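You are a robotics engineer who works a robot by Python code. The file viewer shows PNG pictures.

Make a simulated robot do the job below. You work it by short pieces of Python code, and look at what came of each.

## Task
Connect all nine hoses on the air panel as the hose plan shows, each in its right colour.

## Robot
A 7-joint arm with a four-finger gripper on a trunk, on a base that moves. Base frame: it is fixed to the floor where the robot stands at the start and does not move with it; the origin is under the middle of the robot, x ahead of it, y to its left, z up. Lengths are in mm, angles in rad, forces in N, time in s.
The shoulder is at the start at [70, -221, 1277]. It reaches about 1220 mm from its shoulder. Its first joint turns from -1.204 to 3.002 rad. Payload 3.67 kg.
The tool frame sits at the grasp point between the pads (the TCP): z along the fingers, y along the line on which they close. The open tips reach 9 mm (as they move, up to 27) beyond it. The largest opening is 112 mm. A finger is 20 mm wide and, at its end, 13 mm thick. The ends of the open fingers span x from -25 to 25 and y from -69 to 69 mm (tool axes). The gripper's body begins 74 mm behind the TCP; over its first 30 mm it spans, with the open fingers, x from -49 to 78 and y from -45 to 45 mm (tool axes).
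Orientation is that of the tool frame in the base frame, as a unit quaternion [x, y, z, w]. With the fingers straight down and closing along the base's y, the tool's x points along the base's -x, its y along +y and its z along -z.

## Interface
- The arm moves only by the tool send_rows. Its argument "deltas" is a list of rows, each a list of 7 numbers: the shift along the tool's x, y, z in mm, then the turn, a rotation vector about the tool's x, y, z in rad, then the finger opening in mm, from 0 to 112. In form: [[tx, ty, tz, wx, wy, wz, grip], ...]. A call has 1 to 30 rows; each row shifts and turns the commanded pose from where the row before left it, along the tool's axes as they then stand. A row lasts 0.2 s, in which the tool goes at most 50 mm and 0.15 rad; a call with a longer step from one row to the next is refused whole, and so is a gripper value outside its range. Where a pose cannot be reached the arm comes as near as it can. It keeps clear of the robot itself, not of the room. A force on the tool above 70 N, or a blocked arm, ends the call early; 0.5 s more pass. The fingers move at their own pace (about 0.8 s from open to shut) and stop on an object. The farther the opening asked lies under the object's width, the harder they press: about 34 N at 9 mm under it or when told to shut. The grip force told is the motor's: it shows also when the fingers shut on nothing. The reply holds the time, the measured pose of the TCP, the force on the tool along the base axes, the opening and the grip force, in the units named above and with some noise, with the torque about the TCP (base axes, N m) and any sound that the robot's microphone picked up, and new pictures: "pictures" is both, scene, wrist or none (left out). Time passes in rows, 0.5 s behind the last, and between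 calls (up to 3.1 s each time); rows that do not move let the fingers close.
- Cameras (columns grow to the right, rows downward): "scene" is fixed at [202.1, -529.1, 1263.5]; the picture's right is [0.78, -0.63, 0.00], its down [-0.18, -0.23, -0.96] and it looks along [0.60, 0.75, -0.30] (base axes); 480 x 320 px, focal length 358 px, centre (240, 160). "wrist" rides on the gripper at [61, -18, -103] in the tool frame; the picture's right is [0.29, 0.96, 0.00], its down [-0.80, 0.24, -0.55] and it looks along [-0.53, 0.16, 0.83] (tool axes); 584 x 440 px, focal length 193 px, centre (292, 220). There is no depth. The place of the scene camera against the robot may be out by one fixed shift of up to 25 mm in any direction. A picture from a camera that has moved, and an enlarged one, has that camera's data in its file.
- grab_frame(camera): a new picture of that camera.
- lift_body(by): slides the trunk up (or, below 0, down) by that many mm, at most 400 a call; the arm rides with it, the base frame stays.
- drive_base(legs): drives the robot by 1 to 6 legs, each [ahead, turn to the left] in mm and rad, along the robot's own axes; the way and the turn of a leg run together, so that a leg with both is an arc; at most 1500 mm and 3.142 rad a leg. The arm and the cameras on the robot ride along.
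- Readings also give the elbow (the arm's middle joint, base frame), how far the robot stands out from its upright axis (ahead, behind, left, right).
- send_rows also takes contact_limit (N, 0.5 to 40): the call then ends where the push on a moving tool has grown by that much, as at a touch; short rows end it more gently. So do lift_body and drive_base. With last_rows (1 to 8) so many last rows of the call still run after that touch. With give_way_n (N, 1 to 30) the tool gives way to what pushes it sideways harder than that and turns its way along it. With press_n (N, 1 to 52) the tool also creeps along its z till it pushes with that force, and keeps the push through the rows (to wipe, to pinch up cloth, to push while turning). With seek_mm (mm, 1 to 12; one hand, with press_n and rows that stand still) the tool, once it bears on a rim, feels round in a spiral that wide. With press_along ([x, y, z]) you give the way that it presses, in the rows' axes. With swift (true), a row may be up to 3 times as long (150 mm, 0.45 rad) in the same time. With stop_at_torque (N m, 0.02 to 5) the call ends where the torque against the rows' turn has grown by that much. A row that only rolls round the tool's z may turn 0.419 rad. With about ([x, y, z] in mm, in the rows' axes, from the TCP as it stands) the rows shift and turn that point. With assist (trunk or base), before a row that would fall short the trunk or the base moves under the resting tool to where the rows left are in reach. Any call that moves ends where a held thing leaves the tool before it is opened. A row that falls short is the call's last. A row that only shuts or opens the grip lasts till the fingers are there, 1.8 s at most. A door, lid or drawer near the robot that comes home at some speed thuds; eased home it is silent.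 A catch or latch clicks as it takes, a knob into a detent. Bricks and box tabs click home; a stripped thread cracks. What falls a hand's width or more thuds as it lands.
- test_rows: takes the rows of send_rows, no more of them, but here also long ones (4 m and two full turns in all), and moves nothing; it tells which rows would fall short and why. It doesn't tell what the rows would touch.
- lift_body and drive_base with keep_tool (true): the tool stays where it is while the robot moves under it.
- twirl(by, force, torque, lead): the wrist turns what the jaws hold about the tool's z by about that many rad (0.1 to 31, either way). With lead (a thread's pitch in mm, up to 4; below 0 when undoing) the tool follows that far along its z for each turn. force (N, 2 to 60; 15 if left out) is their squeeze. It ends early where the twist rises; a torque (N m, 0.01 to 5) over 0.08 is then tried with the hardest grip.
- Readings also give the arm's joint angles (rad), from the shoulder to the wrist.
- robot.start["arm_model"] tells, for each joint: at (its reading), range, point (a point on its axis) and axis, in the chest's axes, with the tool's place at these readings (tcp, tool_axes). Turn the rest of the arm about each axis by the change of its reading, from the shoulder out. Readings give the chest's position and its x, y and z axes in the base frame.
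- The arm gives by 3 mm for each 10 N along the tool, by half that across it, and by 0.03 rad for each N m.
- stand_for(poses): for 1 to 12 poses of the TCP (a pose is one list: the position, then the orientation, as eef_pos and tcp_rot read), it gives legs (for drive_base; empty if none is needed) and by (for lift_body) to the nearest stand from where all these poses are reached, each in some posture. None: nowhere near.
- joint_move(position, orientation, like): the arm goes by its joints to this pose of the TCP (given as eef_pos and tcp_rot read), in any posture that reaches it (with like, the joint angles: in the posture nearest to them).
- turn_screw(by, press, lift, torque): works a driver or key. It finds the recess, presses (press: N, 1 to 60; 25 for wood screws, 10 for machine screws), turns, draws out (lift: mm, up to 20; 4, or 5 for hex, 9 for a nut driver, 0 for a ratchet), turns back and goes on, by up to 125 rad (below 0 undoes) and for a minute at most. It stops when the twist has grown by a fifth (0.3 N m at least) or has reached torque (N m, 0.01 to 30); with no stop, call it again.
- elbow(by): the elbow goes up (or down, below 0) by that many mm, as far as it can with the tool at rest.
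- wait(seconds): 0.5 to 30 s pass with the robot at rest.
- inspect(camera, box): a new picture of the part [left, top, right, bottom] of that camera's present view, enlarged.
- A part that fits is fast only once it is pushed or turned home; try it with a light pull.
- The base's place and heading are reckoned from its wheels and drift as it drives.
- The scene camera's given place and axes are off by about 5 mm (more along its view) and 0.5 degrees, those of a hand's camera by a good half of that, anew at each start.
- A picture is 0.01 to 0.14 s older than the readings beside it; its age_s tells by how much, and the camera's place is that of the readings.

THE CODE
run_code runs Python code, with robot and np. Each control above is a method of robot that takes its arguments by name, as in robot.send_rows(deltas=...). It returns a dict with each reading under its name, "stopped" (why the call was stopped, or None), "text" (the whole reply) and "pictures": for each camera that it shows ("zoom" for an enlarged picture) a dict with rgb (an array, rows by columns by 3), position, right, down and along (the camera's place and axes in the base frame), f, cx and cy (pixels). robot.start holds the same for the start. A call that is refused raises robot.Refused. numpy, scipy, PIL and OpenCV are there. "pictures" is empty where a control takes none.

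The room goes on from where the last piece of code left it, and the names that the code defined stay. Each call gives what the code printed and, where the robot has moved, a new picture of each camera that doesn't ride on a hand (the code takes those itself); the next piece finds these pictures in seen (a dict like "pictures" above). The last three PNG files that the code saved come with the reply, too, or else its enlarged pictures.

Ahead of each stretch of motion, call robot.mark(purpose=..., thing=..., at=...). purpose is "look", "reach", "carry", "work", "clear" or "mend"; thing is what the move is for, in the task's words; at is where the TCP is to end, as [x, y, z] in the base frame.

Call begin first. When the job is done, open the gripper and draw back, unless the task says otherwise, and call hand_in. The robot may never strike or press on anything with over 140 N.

Request:
begin()

```text
The code runs in /workdir/runs/start0.
clock: 0.0
eef_pos: [423.0, 332.6, 1251.6]
tcp_rot: [0.0, 1.0, 0.001, 0.001]
force: [0.3, 0.9, -0.2]
ft_torque: [0.01, -0.01, 0.04]
finger_gap: 111.7
grasp_force: 0.1
joint angles: [1.96, -0.101, 1.665, 1.782, 1.96, 1.539, -1.244]
elbow: [544.2, -131.2, 1473.4]
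trunk travel left (down, up): [-725.0, 115.0]
robot x, y, heading: [-0.2, 0.2, 0.001]
stands out: [634.0, 280.0, 411.0, 300.0]
chest position: [1.0, -2.0, 1277.4]
chest axes: [[1.0, 0.0, -0.0002], [0.0, 1.0, 0.0], [0.0002, 0.0, 1.0]]
at 0 s; pictures: scene
```

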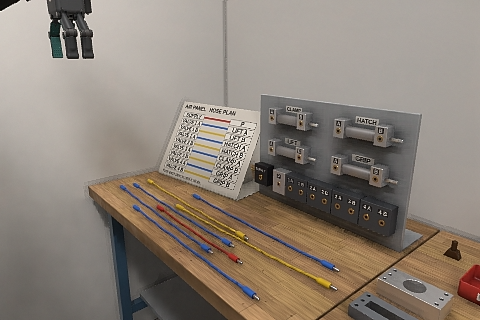

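```python
print(robot.start.keys())
print({k:v for k,v in robot.start.items() if k not in('pictures',)})
from PIL import Image
def save(p,name):
    Image.fromarray(p['rgb']).save(name)
for n,b in [('plan',[155,90,275,210]),('panel',[245,85,430,255]),('hoses',[100,170,350,310])]:
    r=robot.inspect(camera='scene',box=b)
    p=r['pictures']['zoom'];print(p['rgb'].shape,{k:v for k,v in p.items() if k!='rgb'})
    save(p,n+'.png')
```

```text
dict_keys(['stopped', 'text', 'clock', 'eef_pos', 'tcp_rot', 'force', 'ft_torque', 'finger_gap', 'grasp_force', 'joint angles', 'elbow', 'trunk travel left (down, up)', 'robot x, y, heading', 'stands out', 'chest position', 'chest axes', 'pictures', 'arm_model'])
{'stopped': None, 'text': 'clock: 0.0\neef_pos: [423.0, 332.6, 1251.6]\ntcp_rot: [0.0, 1.0, 0.001, 0.001]\nforce: [0.3, 0.9, -0.2]\nft_torque: [0.01, -0.01, 0.04]\nfinger_gap: 111.7\ngrasp_force: 0.1\njoint angles: [1.96, -0.101, 1.665, 1.782, 1.96, 1.539, -1.244]\nelbow: [544.2, -131.2, 1473.4]\ntrunk travel left (down, up): [-725.0, 115.0]\nrobot x, y, heading: [-0.2, 0.2, 0.001]\nstands out: [634.0, 280.0, 411.0, 300.0]\nchest position: [1.0, -2.0, 1277.4]\nchest axes: [[1.0, 0.0, -0.0002], [0.0, 1.0, 0.0], [0.0002, 0.0, 1.0]]', 'clock': 0.0, 'eef_pos': [423.0, 332.6, 1251.6], 'tcp_rot': [0.0, 1.0, 0.001, 0.001], 'force': [0.3, 0.9, -0.2], 'ft_torque': [0.01, -0.01, 0.04], 'finger_gap': 111.7, 'grasp_force': 0.1, 'joint angles': [1.96, -0.101, 1.665, 1.782, 1.96, 1.539, -1.244], 'elbow': [544.2, -131.2, 1473.4], 'trunk travel left (down, up)': [-725.0, 115.0], 'robot x, y, heading': [-0.2, 0.2, 0.001], 'stands out': [634.0, 280.0, 411.0, 300.0], 'chest position': [1.0, -2.0, 1277.4], 'chest axes': [[1.0, 0.0, -0.0002], [0.0, 1.0, 0.0], [0.0002, 0.0, 1.0]], 'arm_model': {'at':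 [1.95913, -0.1014, 1.6647, 1.78268, 1.95931, 1.53903, -1.24529], 'range': [[-1.15192, 2.96706], [-0.40143, 2.56563], [-2.56563, 2.56563], [0.03491, 2.51327], [-2.86234, 2.86234], [-2.00713, 2.00713], [-3.00197, 3.00197]], 'point': [[69.8, -136.1, 0.1], [69.8, -221.4, 0.1], [213.4, -205.6, 58.9], [543.8, -132.6, 197.9], [526.7, 24.1, 206.8], [422.3, 333.2, 196.5], [422.4, 333.2, 141.5]], 'axis': [[0.0, -1.0, 0.0], [0.3789, 0.0, -0.9254], [0.9207, 0.1012, 0.3769], [-0.3684, -0.0933, 0.925], [-0.3196, 0.947, -0.0318], [-0.9475, -0.3198, -0.0001], [0.0001, 0.0, -1.0]], 'slides': [False, False, False, False, False, False, False], 'tcp': [422.4, 333.2, -25.0], 'tool_axes': [[-1.0, 0.0001, -0.0001], [0.0001, 1.0, 0.0], [0.0001, 0.0, -1.0]]}}
(320, 480, 3) {'position': array([ 202.1, -529.1, 1263.5]), 'right': array([ 0.78  , -0.6258,  0.    ]), 'down': array([-0.1847, -0.2301, -0.9555]), 'along': array([ 0.598 ,  0.7452, -0.2951]), 'f': 954.0, 'cx': 306.7, 'cy': 186.7, 'age_s': 0.043}
(320, 480, 3) {'position': array([ 202.1, -529.1, 1263.5]), 'right': array([ 0.78  , -0.6258,  0.    ]), 'down': array([-0.1847, -0.2301, -0.9555]), 'along': array([ 0.598 ,  0.7452, -0.2951]), 'f': 673.4, 'cx': 56.5, 'cy': 141.2, 'age_s': 0.043}
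(320, 480, 3) {'position': array([ 202.1, -529.1, 1263.5]), 'right': array([ 0.78  , -0.6258,  0.    ]), 'down': array([-0.1847, -0.2301, -0.9555]), 'along': array([ 0.598 ,  0.7452, -0.2951]), 'f': 686.9, 'cx': 268.8, 'cy': 12.8, 'age_s': 0.043}
at 0 s; pictures: plan.png, panel.png, hoses.png
```

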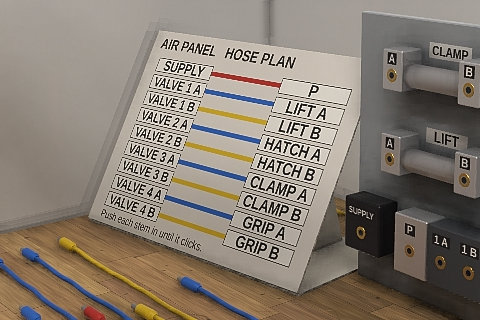

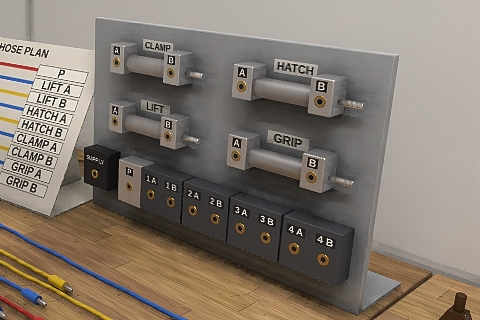

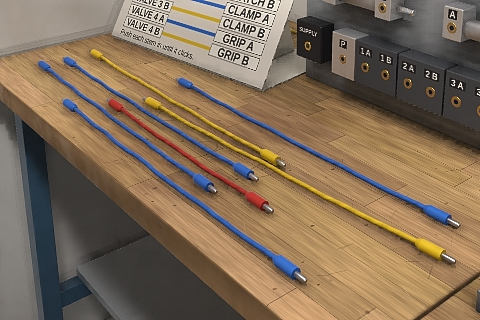

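```python
for n,b in [('a',[215,145,295,205]),('b',[175,95,265,160]),('c',[320,215,480,320])]:
    r=robot.inspect(camera='scene',box=b)
    p=r['pictures']['zoom']
    Image.fromarray(p['rgb']).resize((960,640),Image.LANCZOS).save(n+'.png')
```

```text
at 0 s; pictures: a.png, b.png, c.png
```

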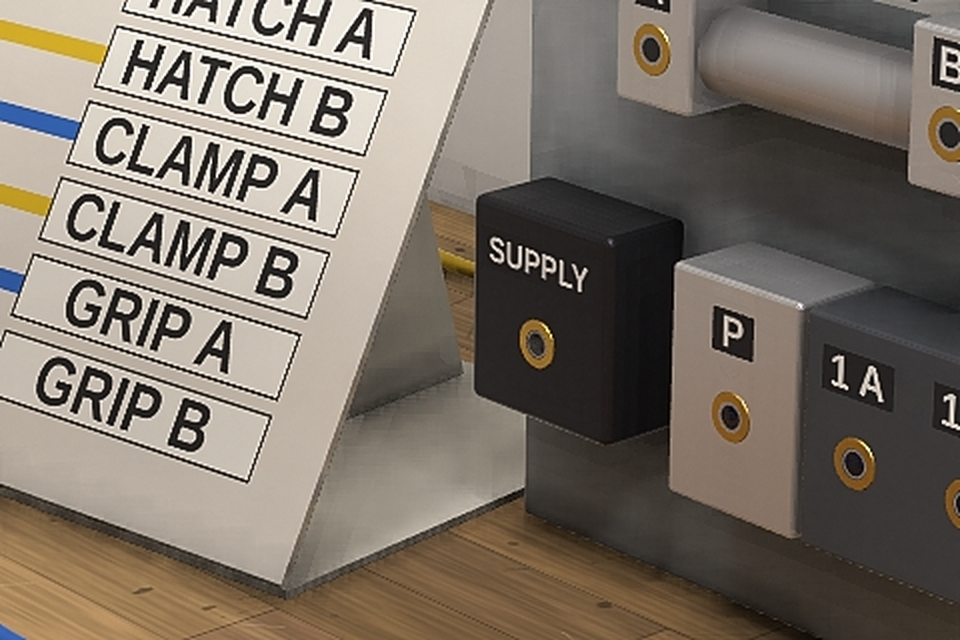

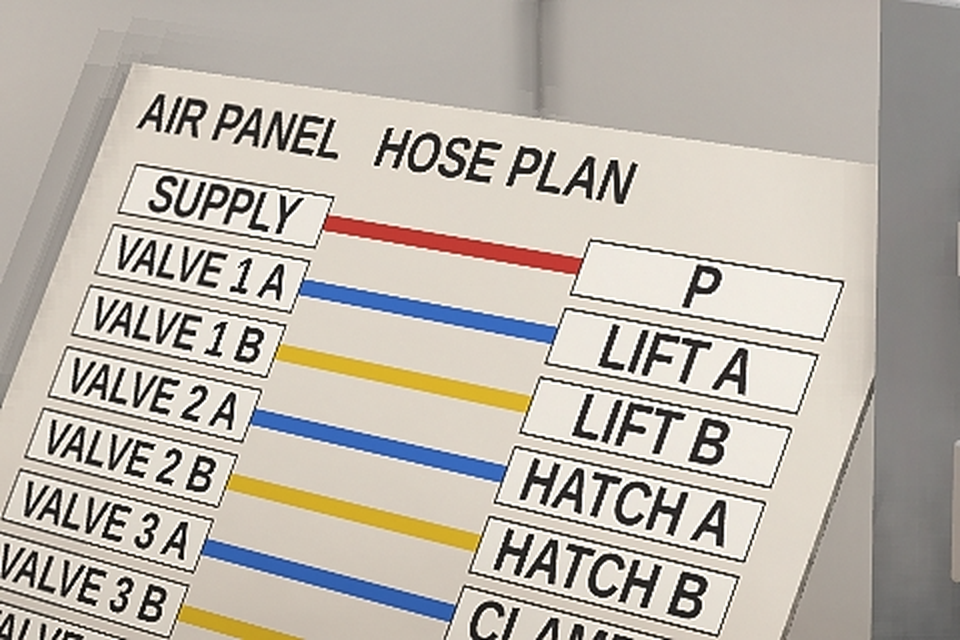

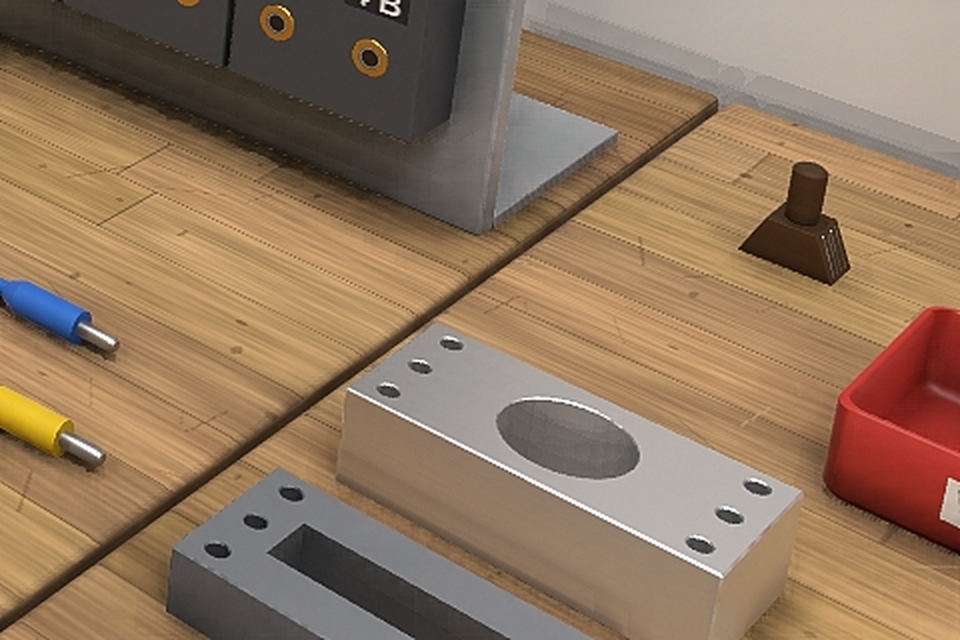

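```python
r=robot.grab_frame(camera='wrist')
p=r['pictures']['wrist'];print({k:v for k,v in p.items() if k!='rgb'})
Image.fromarray(p['rgb']).resize((1168,880),Image.LANCZOS).save('w.png')
r=robot.grab_frame(camera='scene')
p=r['pictures']['scene'];print({k:v for k,v in p.items() if k!='rgb'})
Image.fromarray(p['rgb']).resize((1440,960),Image.LANCZOS).save('s.png')
```

```text
{'position': array([ 361.2,  314.3, 1353. ]), 'right': array([-2.883e-01,  9.575e-01,  5.000e-04]), 'down': array([0.7976, 0.2398, 0.5535]), 'along': array([ 0.5299,  0.16  , -0.8329]), 'f': 193.2, 'cx': 292.0, 'cy': 220.0, 'age_s': 0.026}
{'position': array([ 202.1, -529.1, 1263.5]), 'right': array([ 0.78  , -0.6258,  0.    ]), 'down': array([-0.1847, -0.2301, -0.9555]), 'along': array([ 0.598 ,  0.7452, -0.2951]), 'f': 357.7, 'cx': 240.0, 'cy': 160.0, 'age_s': 0.043}
at 0 s; pictures: w.png, s.png
```

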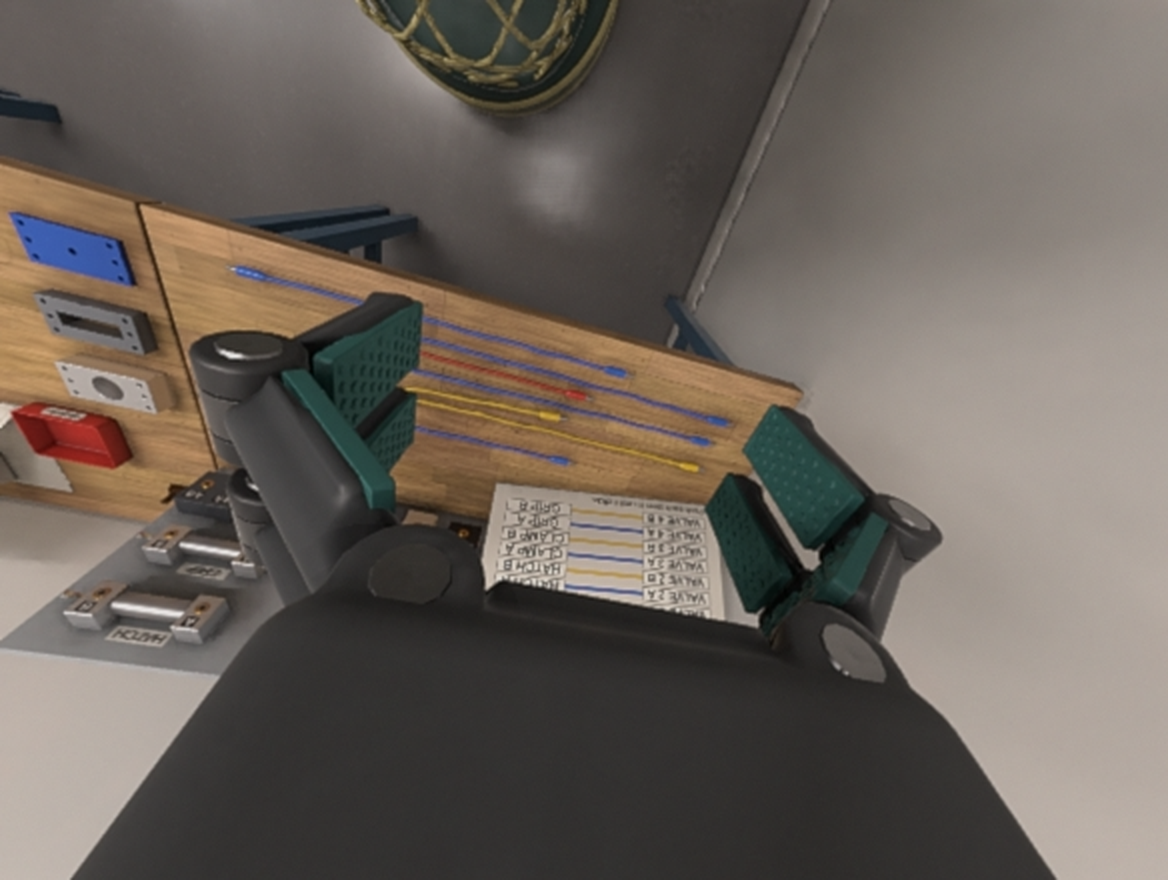

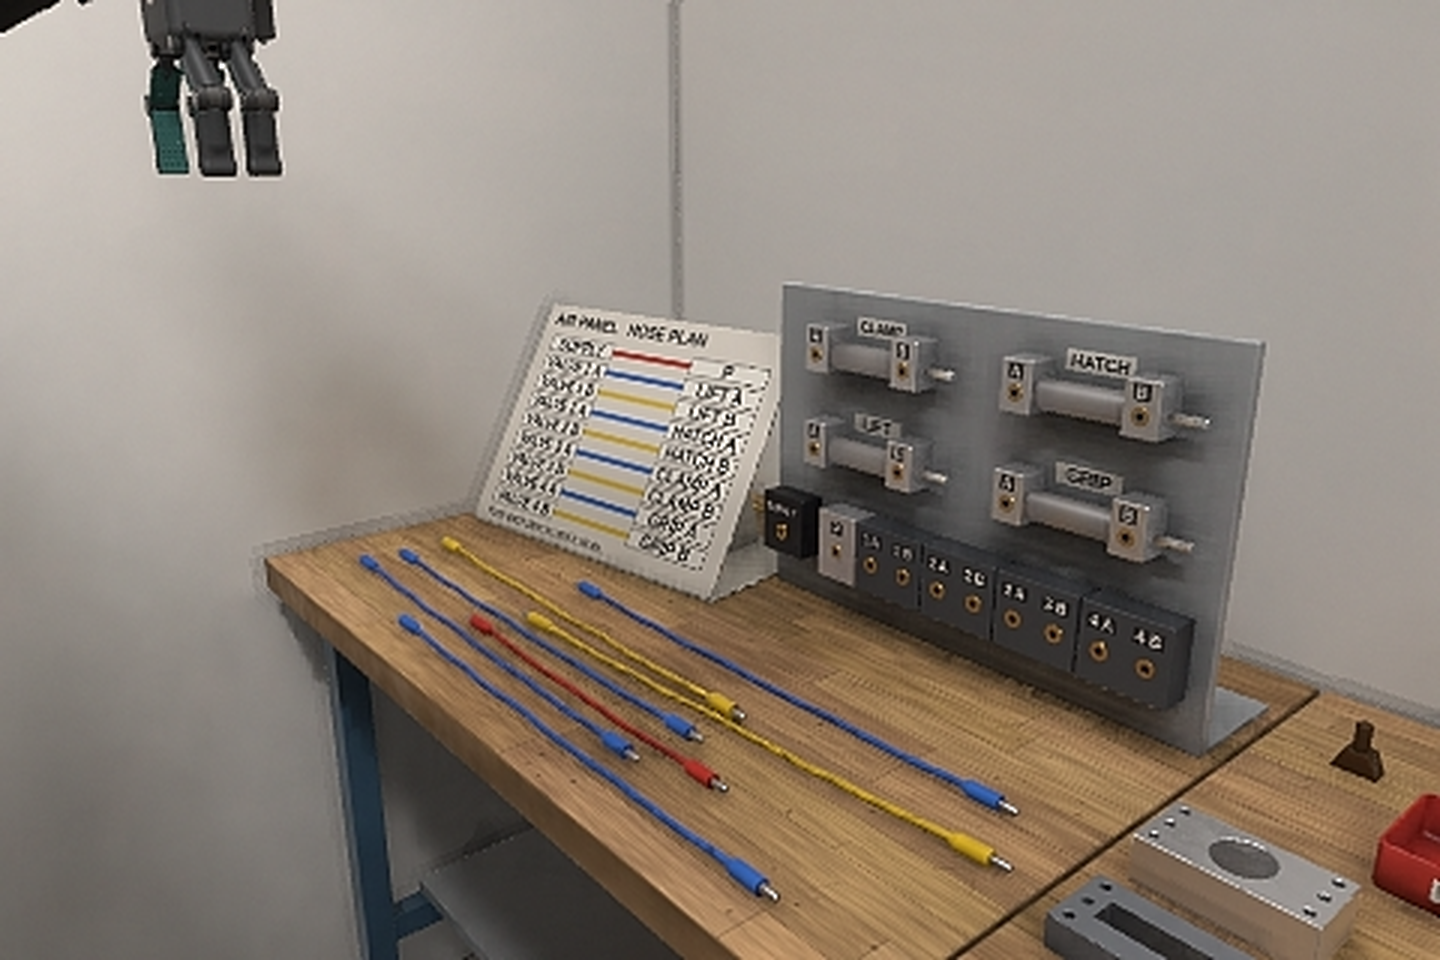

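```python
import cv2
from scipy.spatial.transform import Rotation as Rot
def cam(p): return {k:(np.array(v,float) if k!='rgb' else v) for k,v in p.items()}
def ray(p,u,v):
    d=np.array(p['along'])+np.array(p['right'])*(u-p['cx'])/p['f']+np.array(p['down'])*(v-p['cy'])/p['f']
    return np.array(p['position'],float),d/np.linalg.norm(d)
def proj(p,X):
    d=np.asarray(X,float)-p['position']
    z=d@p['along']
    return np.stack([p['cx']+p['f']*(d@p['right'])/z,p['cy']+p['f']*(d@p['down'])/z],-1)
def hit(p,u,v,z=None,n=None,c=None):
    o,d=ray(p,u,v)
    if n is None: n=np.array([0,0,1.]);c=z
    return o+d*(c-o@n)/(d@n)
def tri(rays):
    A=np.zeros((3,3));b=np.zeros(3)
    for o,d in rays:
        M=np.eye(3)-np.outer(d,d);A+=M;b+=M@o
    X=np.linalg.solve(A,b)
    return X,[float(np.linalg.norm(np.cross(X-o,d))) for o,d in rays]
def zoom(camera,box,name=None,s=2):
    p=robot.inspect(camera=camera,box=[int(x) for x in box])['pictures']['zoom']
    if name:
        h,w=p['rgb'].shape[:2]
        Image.fromarray(p['rgb']).resize((int(w*s),int(h*s)),Image.LANCZOS).save(name)
    return p
z1=zoom('wrist',[190,130,390,280],'a.png')
z2=zoom('wrist',[0,70,200,220],'b.png')
z3=zoom('wrist',[0,200,200,350],'c.png')
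for z in (z1,z2,z3): print(z['rgb'].shape,z['f'],z['cx'],z['cy'])
W0=robot.grab_frame(camera='wrist')['pictures']['wrist']
S0=robot.grab_frame(camera='scene')['pictures']['scene']
```

```text
(440, 584, 3) 564.1 297.8 263.8
(440, 584, 3) 564.1 852.6 439.0
(440, 584, 3) 564.1 852.6 59.4
at 0 s; pictures: a.png, b.png, c.png
```

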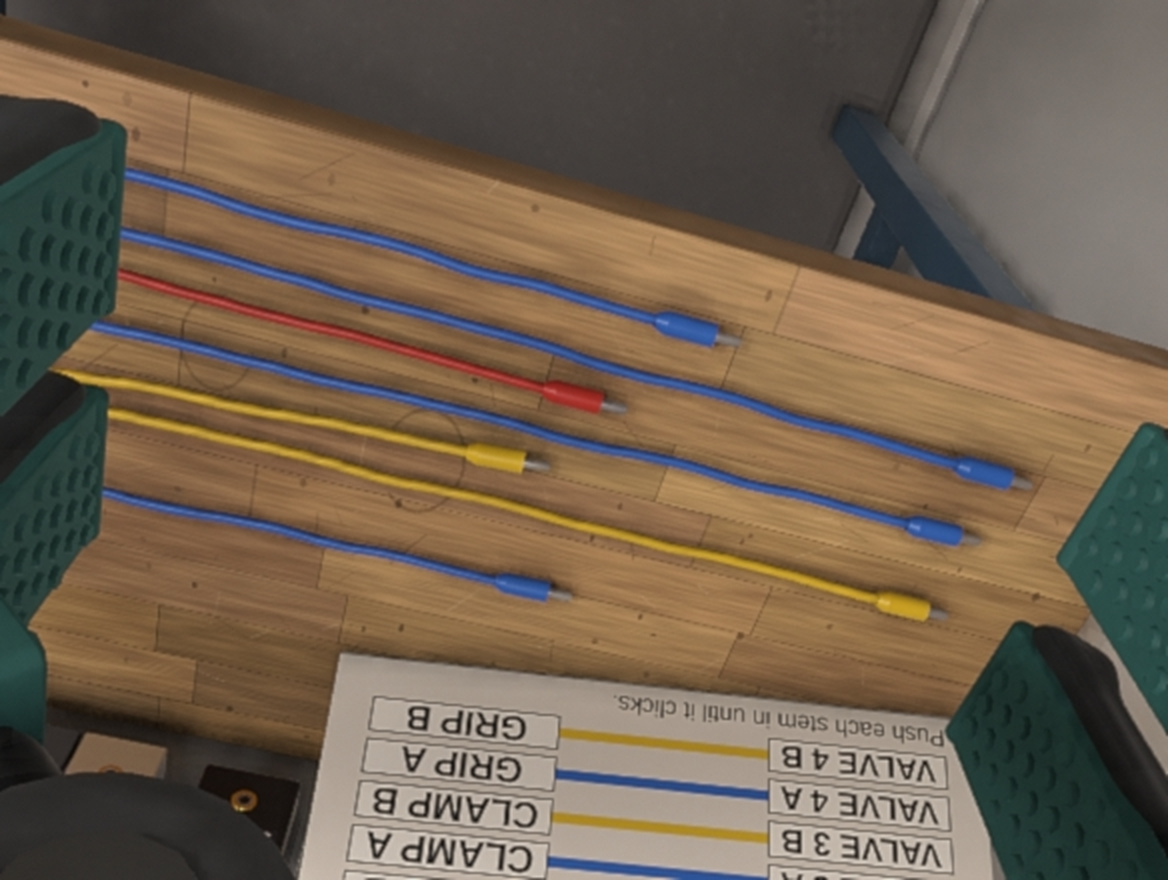

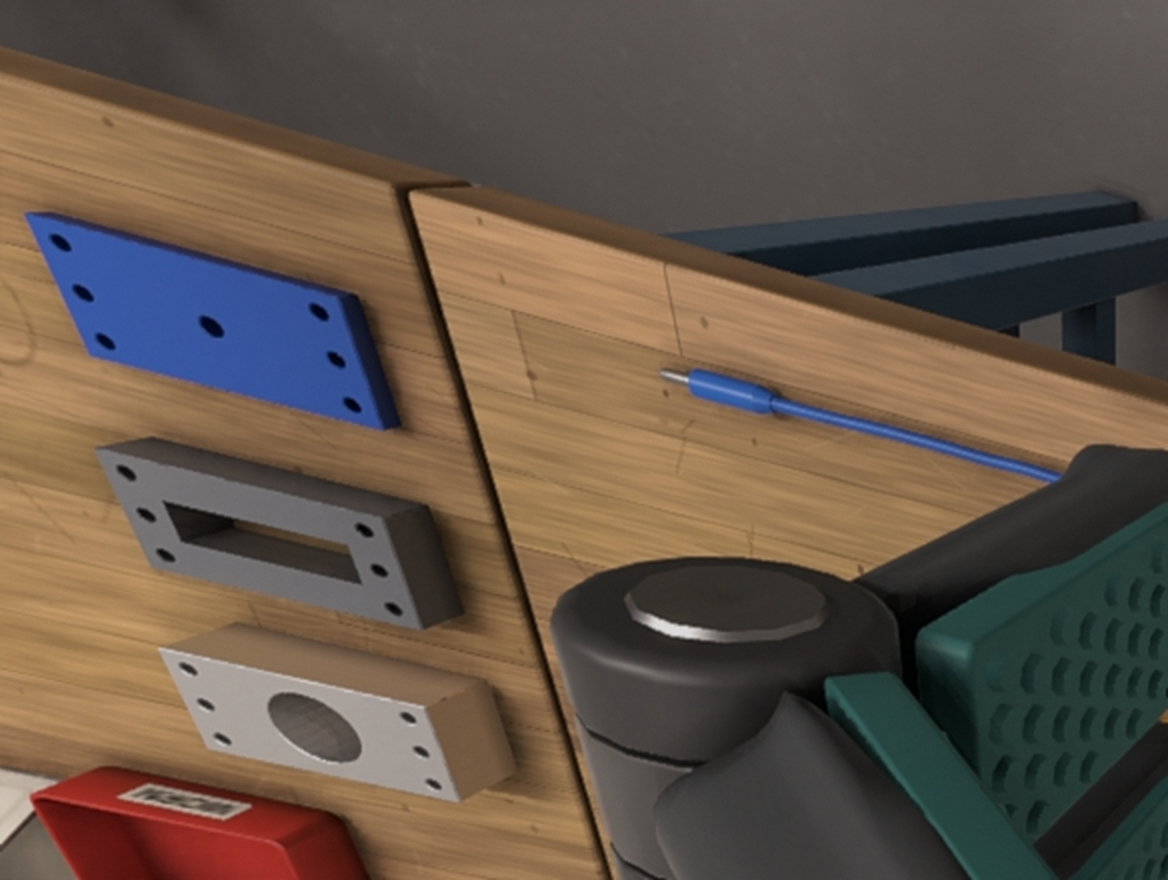

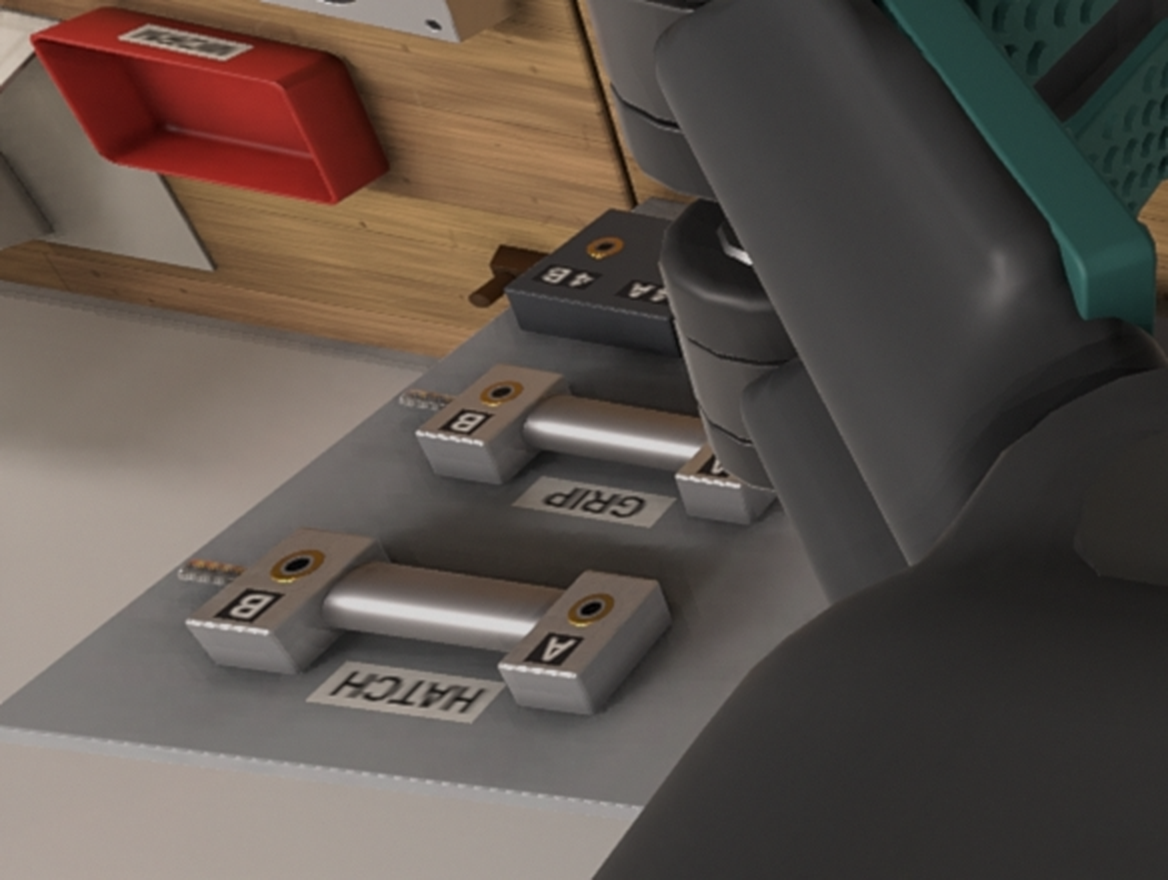

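```python
np.set_printoptions(precision=1,suppress=True,linewidth=150)
for n,s,z,w in [('tip',(775,897),z2,(662,374)),('bl1',(408,624),z1,(688,329)),('red',(482,624),z1,(575,396)),('bl2',(369,564),z1,(985,473)),('y2',(452,544),z1,(903,605)),('bl4',(590,591),z1,(524,587)),
  ('HB',(1139,416),z3,(297,566)),('HA',(1014,392),z3,(590,609)),('GB',(1125,537),z3,(501,392)),('4B',(1144,667),z3,(604,247)),('SUP',(781,531),z1,(244,800)),('pantop',(1260,343),z3,(0,727)),('planc',(712,598),z1,(341,654))]:
    print(n,tri([ray(S0,s[0]/3,s[1]/3),ray(z,w[0]/2,w[1]/2)]))
```

```text
tip (array([ 584.6, -105.3,  810.1]), [2.1705108787770633, 2.1705108787768563])
bl1 (array([573.2, 428.7, 811.3]), [0.9392216462177311, 0.939221646217812])
red (array([629.4, 383.4, 810.5]), [0.8234831446878246, 0.8234831446878047])
bl2 (array([607.7, 617.6, 808.7]), [1.4955141255956397, 1.4955141255955675])
y2 (array([706.5, 612.7, 810.7]), [0.003071092631649193, 0.0030710926319711456])
bl4 (array([760.5, 390. , 809.3]), [0.06483048323705558, 0.06483048323712322])
HB (array([ 921.7, -122.3, 1071.9]), [3.978007116722104, 3.978007116722213])
HA (array([ 919.4,  -13.5, 1071.9]), [3.51752781923243, 3.517527819232168])
GB (array([ 921.8, -122.3,  977.3]), [3.9686481750524836, 3.968648175052883])
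4B (array([ 922.5, -149.8,  878.6]), [3.9968942237308895, 3.996894223730964])
SUP (array([915.4, 259.1, 878.2]), [1.804311675539028, 1.8043116755391935])
pantop (array([ 961.4, -183.5, 1128.5]), [5.409868212817958, 5.4098682128177895])
planc (array([848.5, 293. , 808. ]), [2.7378624222480155, 2.7378624222476238])
at 0 s; pictures: none, as the robot has not moved
```

```python
za=zoom('scene',[285,255,365,308],'a.png')
zb=zoom('scene',[15,0,135,80],'b.png')
zc=zoom('scene',[225,265,285,305],'c.png')
for z in (za,zb,zc): print(z['rgb'].shape,z['f'],z['cx'],z['cy'])
print('yellow behind',hit(S0,252.9,166.8,806))
print('floor thing',hit(W0,245,20,300),hit(W0,245,56,0))
print('table corners',hit(S0,266/3,557/3,803),hit(S0,1318/3,690/3,803),hit(z2,412/2,192/2,803),hit(S0,470/3,515/3,803))
```

```text
(320, 480, 3) 2146.4 -270.0 -569.0
(320, 480, 3) 1430.9 900.0 640.0
(320, 480, 3) 2861.9 120.0 -840.0
yellow behind [1111.4  519.9  806. ]
floor thing [192.2  73.8 300. ] [281.2  27.2   0. ]
table corners [524.7 728.9 803. ] [1154.  -193.4  803. ] [ 537.7 -195.   803. ] [781.2 717.9 803. ]
at 0 s; pictures: a.png, b.png, c.png
```

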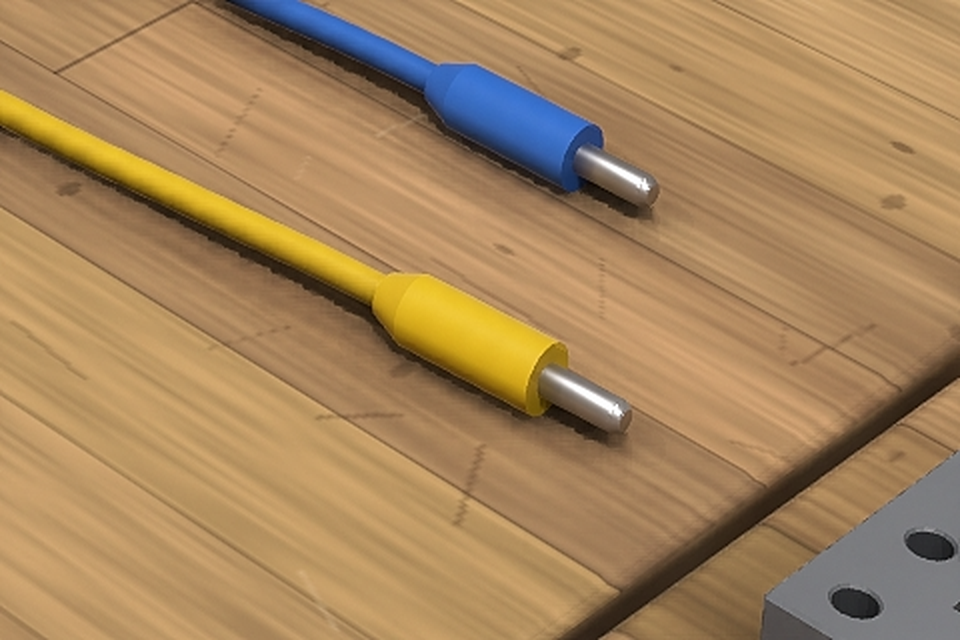

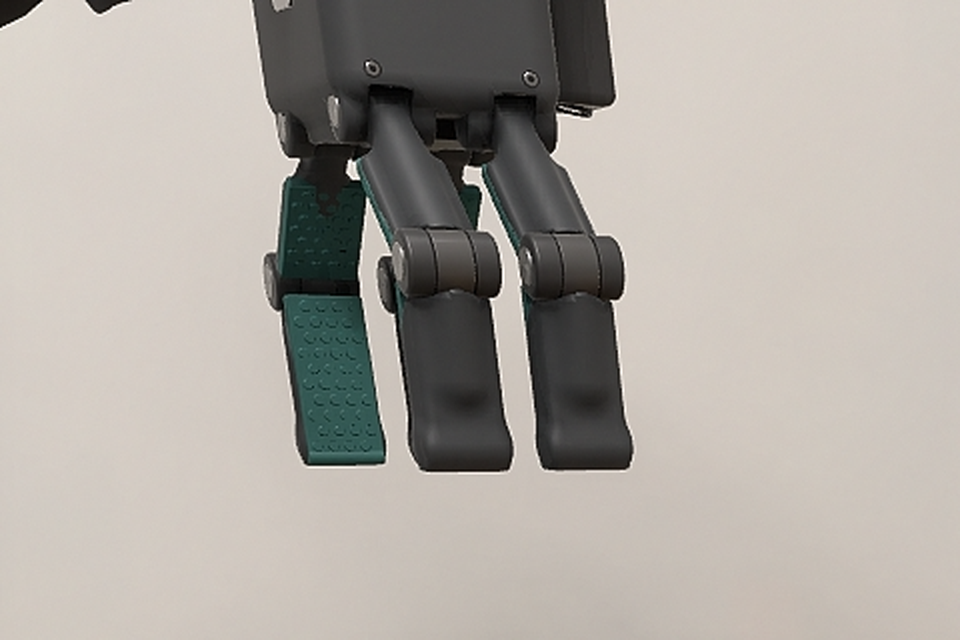

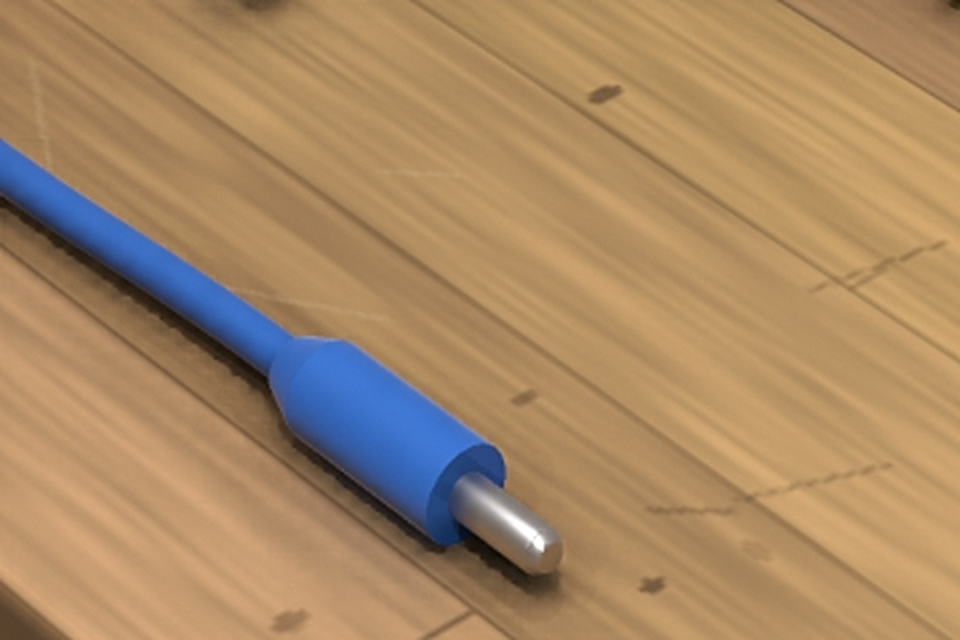

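```python
P=[hit(za,u/2,v/2,810) for u,v in [(625,419),(547,378),(412,308),(385,291)]]
print(P,[np.linalg.norm(P[i]-P[i+1]) for i in range(3)])
d=(P[1]-za['position'])@za['along'];print('dia',np.hypot(35,68)/2*d/za['f'],'stem',36/2*d/za['f'])
# fingers: near side plane y=332.6-62
for u,v in [(415,470),(512,470),(540,470),(632,468),(405,293),(497,293),(445,262),(573,264),(335,140),(555,110),(615,100),(255,20),(605,0)]:
    print((u,v),hit(zb,u/2,v/2,n=np.array([0,1.,0]),c=332.6-(62 if v>200 else 25))-np.array([423,332.6,1251.6]))
for u,v in [(308,464),(385,464),(283,295),(360,295)]:
    print((u,v),hit(zb,u/2,v/2,n=np.array([0,1.,0]),c=332.6+56)-np.array([423,332.6,1251.6]))
ports0={'SUP':(781,531),'P':(836,551),'1A':(870,565),'1B':(902,577),'2A':(937,589),'2B':(973,603),'3A':(1012,618),'3B':(1052,633),'4A':(1098,651),'4B':(1144,667),
'LA':(814,447),'LB':(898,471),'GA':(1006,505),'GB':(1125,537),'CA':(816,355),'CB':(902,370),'HA':(1014,392),'HB':(1139,416)}
def ring(p,dbg=False):
    hsv=cv2.cvtColor(cv2.GaussianBlur(p['rgb'],(3,3),0),cv2.COLOR_RGB2HSV)
    m=((hsv[...,0]>8)&(hsv[...,0]<28)&(hsv[...,1]>110)&(hsv[...,2]>60)).astype(np.uint8)
    m=cv2.morphologyEx(m,cv2.MORPH_CLOSE,np.ones((3,3)))
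    cs,h=cv2.findContours(m,cv2.RETR_EXTERNAL,cv2.CHAIN_APPROX_NONE)
    out=[]
    for c in cs:
        if len(c)>25:
            e=cv2.fitEllipse(c);out.append(((e[0][0]+.5,e[0][1]+.5),e[1],e[2]))
    return out
SP={};tiles=[]
for k,(u,v) in ports0.items():
    u/=3;v/=3
    p=zoom('scene',[u-15,v-10,u+15,v+10]);c=proj(p,hit(S0,u,v,n=np.array([1.,0,0]),c=920))
    e=min(ring(p),key=lambda e:np.hypot(e[0][0]-c[0],e[0][1]-c[1]))
    SP[k]=ray(p,*e[0]);X=hit(p,*e[0],n=np.array([1.,0,0]),c=920)
    print(k,X,np.array(e[1])*((X-p['position'])@p['along'])/p['f'],p['f'])
    im=p['rgb'].copy();cv2.ellipse(im,((e[0][0]-.5,e[0][1]-.5),e[1],e[2]),(0,255,0),1);tiles.append(cv2.resize(im,(240,160)))
Image.fromarray(np.vstack([np.hstack(tiles[i*6:i*6+6]) for i in range(3)])).save('a.png')
```

```text
[array([ 727. , -181.4,  810. ]), array([ 725.7, -166.7,  810. ]), array([ 723.1, -140.3,  810. ]), array([ 723.2, -134.3,  810. ])] [np.float64(14.803131962213355), np.float64(26.503788414116084), np.float64(5.98558336392335)]
dia 12.773669516704132 stem 6.012808410369095
(415, 470) [-24.9 -62.   -5.8]
(512, 470) [ -1.8 -62.   -6.2]
(540, 470) [  5.1 -62.   -6.3]
(632, 468) [ 28.2 -62.   -6.1]
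(405, 293) [-21.6 -62.   36.3]
(497, 293) [  0.1 -62.   36.7]
(445, 262) [-11.3 -62.   43.8]
(573, 264) [ 19.4 -62.   44.1]
(335, 140) [-24.  -25.   73.7]
(555, 110) [ 30.7 -25.   83.8]
(615, 100) [ 46.4 -25.   87.2]
(255, 20) [-38.5 -25.  100.6]
(605, 0) [ 46.8 -25.  111.7]
(308, 464) [-24.   56.   -6.4]
(385, 464) [-3.8 56.  -6.7]
(283, 295) [-24.   56.   38.7]
(360, 295) [-4.1 56.  39.1]
SUP [920.  262.6 876.8] [10.  14.9] 5723.8
P [920.  181.1 877.9] [10.1 14.8] 5723.8
1A [920.  133.4 878.6] [10.5 15. ] 5723.8
1B [920.   93.  879.2] [10.6 15. ] 5723.8
2A [920.   50.6 879.9] [10.8 15.1] 5723.8
2B [920.   10.3 880.5] [11.1 15.1] 5723.8
3A [920.  -31.9 881.1] [11.4 15.2] 5723.8
3B [920.  -72.1 881.7] [11.6 15.4] 5723.8
4A [ 920.  -114.1  882.4] [11.8 15.5] 5723.8
4B [ 920.  -154.1  883. ] [12.1 15.8] 5723.8
LA [920.  216.9 977.3] [ 9.9 14.5] 5723.8
LB [920.  105.4 978.7] [10.7 14.6] 5723.8
GA [920.  -15.6 980.2] [11.7 14.7] 5723.8
GB [ 920.  -125.8  981.6] [12.6 15. ] 5723.8
CA [ 920.   217.1 1072.2] [10.  14.5] 5723.8
CB [ 920.   105.6 1073.3] [10.9 14.5] 5723.8
HA [ 920.   -15.3 1074.5] [12.1 14.5] 5723.8
HB [ 920.  -125.5 1075.7] [13.3 14.5] 5723.8
at 0 s; pictures: a.png
```

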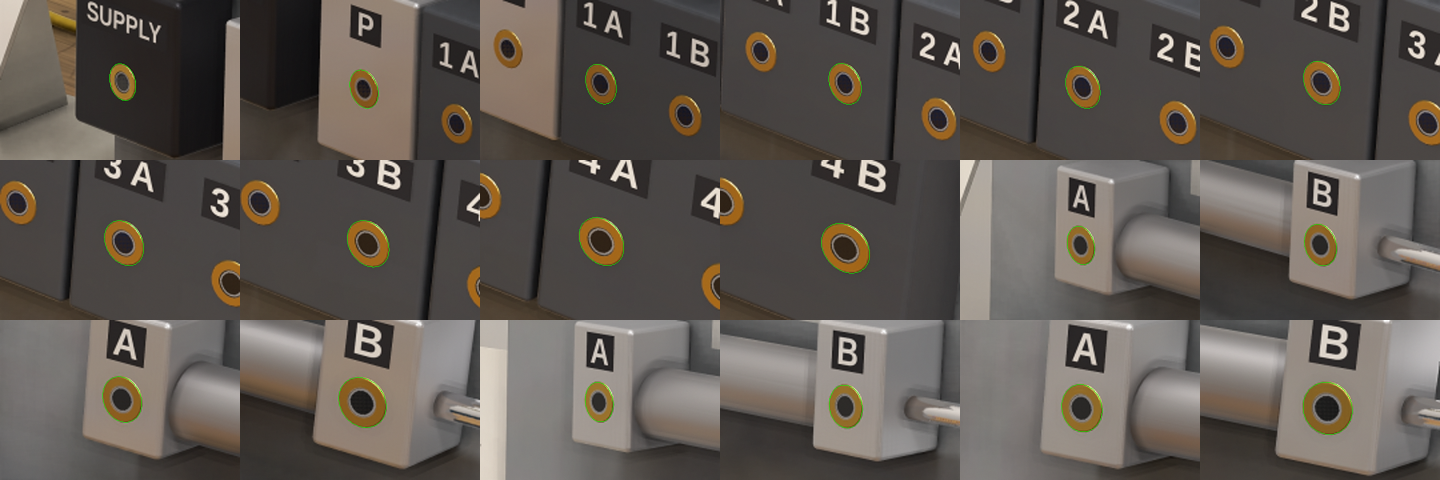

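```python
am=robot.start['arm_model']
AT=np.array(am['at']);RNG=np.array(am['range']);PT=np.array(am['point']);AX=np.array(am['axis']);AX/=np.linalg.norm(AX,axis=1)[:,None]
TCP0=np.array(am['tcp']);R0=np.array(am['tool_axes']).T
def rodr(a,t):
    K=np.array([[0,-a[2],a[1]],[a[2],0,-a[0]],[-a[1],a[0],0]]);return np.eye(3)+np.sin(t)*K+(1-np.cos(t))*K@K
def fk(q):
    R=np.eye(3);t=np.zeros(3);ps=[];ax=[]
    for i in range(7):
        ps.append(R@PT[i]+t);ax.append(R@AX[i])
        Ri=rodr(AX[i],q[i]-AT[i]);t=R@(PT[i]-Ri@PT[i])+t;R=R@Ri
    return R@TCP0+t,R@R0,np.array(ps),np.array(ax)
p,R,ps,ax=fk(np.zeros(7));print(p,R,ps,ax,sep='\n')
print('plan BL',hit(S0,476/3,517/3,806),'BR',hit(S0,712/3,596/3,806))
print('plan TL', hit(S0,553/3,304/3,n=np.array([0,1.,0]),c=670), hit(S0,553/3,304/3,n=np.array([0,1.,0]),c=640))
print('plan BL wrist',hit(z1,950/2,718/2,806),'BR',hit(z1,341/2,654/2,806))
print('panel TL',hit(S0,784/3,285/3,n=np.array([1.,0,0]),c=960),'TR',hit(S0,1260/3,343/3,n=np.array([1.,0,0]),c=960),'foot',hit(S0,1202/3,753/3,803),hit(S0,1268/3,706/3,806))
for n,uv in [('H1',(775,897)),('H2',(637,757)),('H3',(726,789)),('H4',(701,738)),('H5',(1010,868)),('H6',(743,717)),('H7',(1016,811))]:
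    print(n,hit(S0,uv[0]/3,uv[1]/3,809.5))
for n,uv in [('H1',(740,342)),('H2',(1032,485)),('H3',(627,408)),('H4',(982,540)),('H5',(550,466)),('H6',(948,614)),('H7',(571,596))]:
    print(n,hit(z1,uv[0]/2,uv[1]/2,809.5))
z=zoom('wrist',[150,0,450,200],'a.png')
z=zoom('scene',[225,150,275,185],'b.png')
```

```text
[   70.   -221.5 -1221.4]
[[-1.  0.  0.]
 [ 0.  1. -0.]
 [-0. -0. -1.]]
[[   69.8  -136.1     0.1]
 [   69.8  -221.4     0.1]
 [   69.8  -221.4  -155.9]
 [   33.4  -221.4  -519.9]
 [   70.   -221.4  -673.4]
 [   70.   -221.5  -999.9]
 [   70.   -221.5 -1054.9]]
[[ 0. -1.  0.]
 [-1.  0. -0.]
 [ 0. -0. -1.]
 [ 0.  1. -0.]
 [ 0. -0. -1.]
 [ 0. -1.  0.]
 [ 0. -0. -1.]]
plan BL [779.9 697.6 806. ] BR [859.2 303.5 806. ]
plan TL [ 892.6  670.  1075. ] [ 875.3  640.  1079.7]
plan BL wrist [785.8 685.2 806. ] BR [846.7 293.6 806. ]
panel TL [ 960.   308.8 1127.7] TR [ 960.  -185.6 1134.1] foot [ 973.4 -182.1  803. ] [1084.6 -181.4  806. ]
H1 [ 587.8 -104.2  809.5]
H2 [612.7  86.2 809.5]
H3 [639.3   8.7 809.5]
H4 [669.   77.3 809.5]
H5 [ 728.  -179.8  809.5]
H6 [716.9  81.7 809.5]
H7 [ 784.1 -143.   809.5]
H1 [574.  457.3 809.5]
H2 [608.4 646.2 809.5]
H3 [627.8 412.6 809.5]
H4 [650.4 636.8 809.5]
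H5 [674.8 382.4 809.5]
H6 [705.7 642.6 809.5]
H7 [758.6 418.8 809.5]
at 0 s; pictures: a.png, b.png
```

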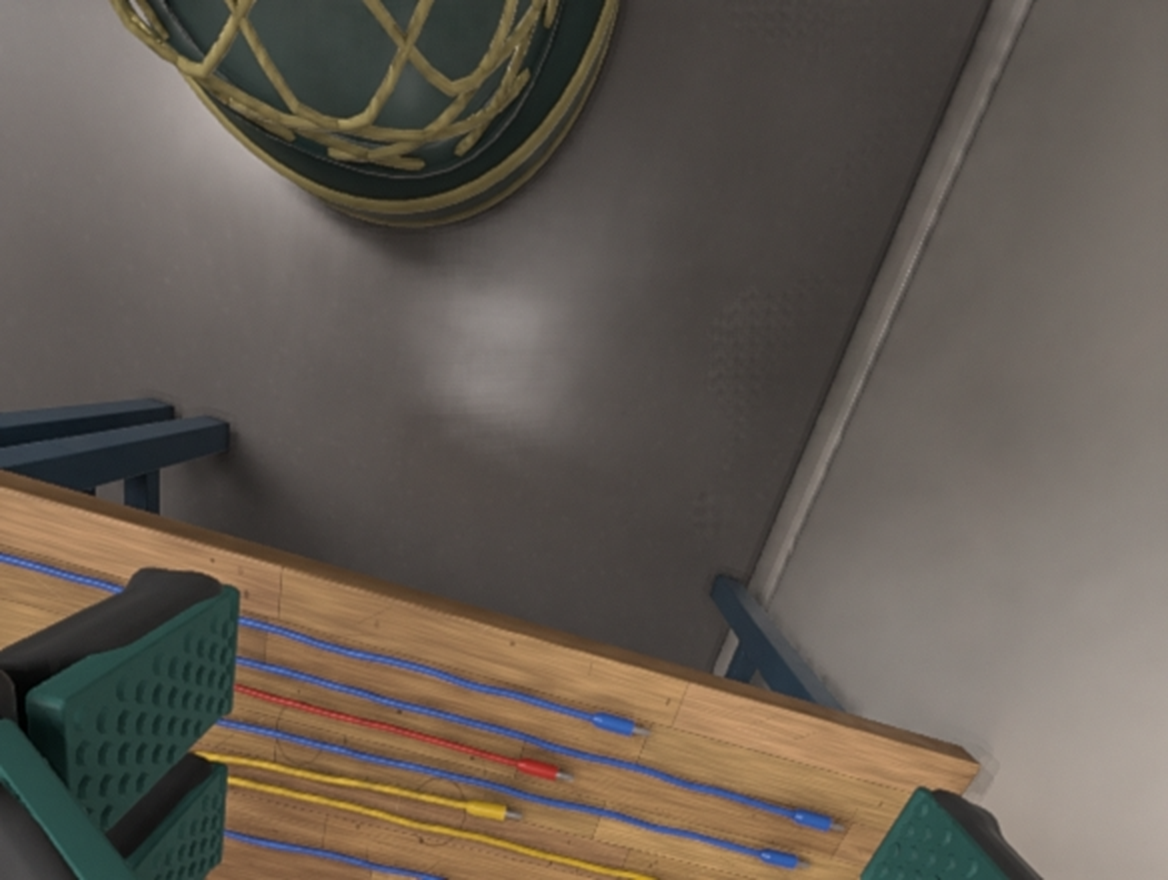

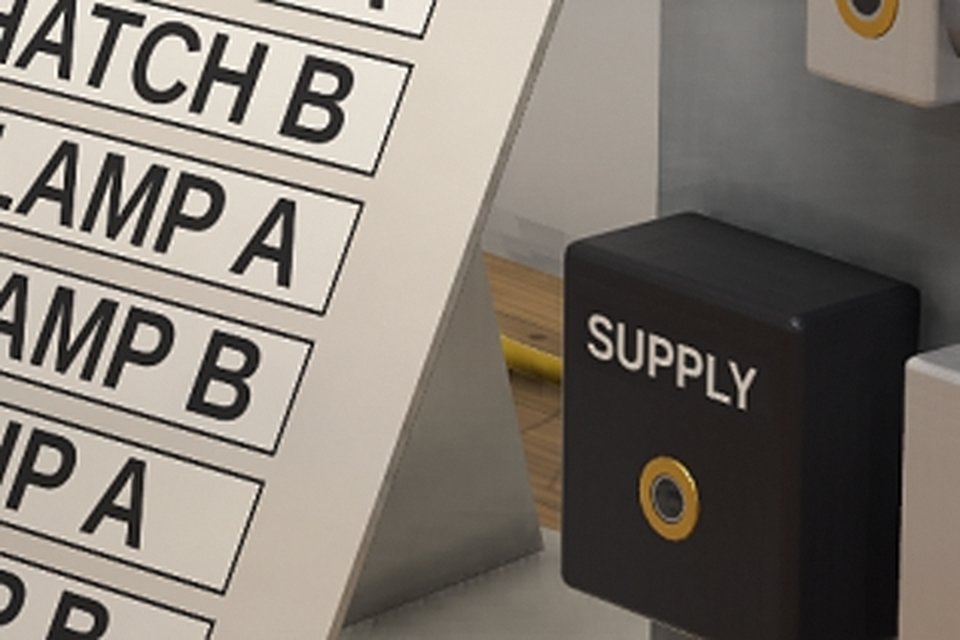

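```python
zz=z
z=zoom('scene',[110,250,215,320],'a.png')
z=zoom('scene',[390,200,480,260],'b.png')
zq=zoom('wrist',[150,0,450,200])
for uv in [(120,10),(210,110),(300,195),(400,228),(500,200),(570,120),(618,20)]:
    X=hit(zq,uv[0]/2,uv[1]/2,40);print(X,np.hypot(X[0],X[1]))
for uv in [(725,668),(850,330),(990,5),(718,578),(229,440),(175,408)]:
    print(uv,hit(zq,uv[0]/2,uv[1]/2,0))
for uv in [(500,350),(560,372),(490,262),(560,287),(545,548),(345,628)]:
    print(uv,hit(zz,uv[0]/2,uv[1]/2,806))
print(robot.stand_for(poses=[[1100,500,830,0,1,0,0],[1100,600,830,0,1,0,0]])['text'])
```

```text
[ 179.1 -281.6   40. ] 333.71065501009275
[ 237.4 -174.2   40. ] 294.44872282933943
[286.9 -56.5  40. ] 292.3558526812427
[282.1  76.2  40. ] 292.19357970820636
[215.4 198.   40. ] 292.64037580598676
[115.1 263.8  40. ] 287.7539976012493
[ 14.8 292.8  40. ] 293.17786678225804
(725, 668) [728.7 758.6   0. ]
(850, 330) [203.3 725.1   0. ]
(990, 5) [-140.1  726.9    0. ]
(718, 578) [584.4 681.3  -0. ]
(229, 440) [ 613.2 -142.8    0. ]
(175, 408) [ 592.7 -225.3    0. ]
(500, 350) [1086.2  501.7  806. ]
(560, 372) [1086.7  482.2  806. ]
(490, 262) [1125.2  550.9  806. ]
(560, 287) [1125.6  527.1  806. ]
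(545, 548) [1012.5  401.3  806. ]
(345, 628) [953.1 391.9 806. ]
legs: [[0.0, 0.785], [530.3, 0.0], [0.0, -0.785]]
by: -100.0
at 0 s; pictures: scene, a.png, b.png
```

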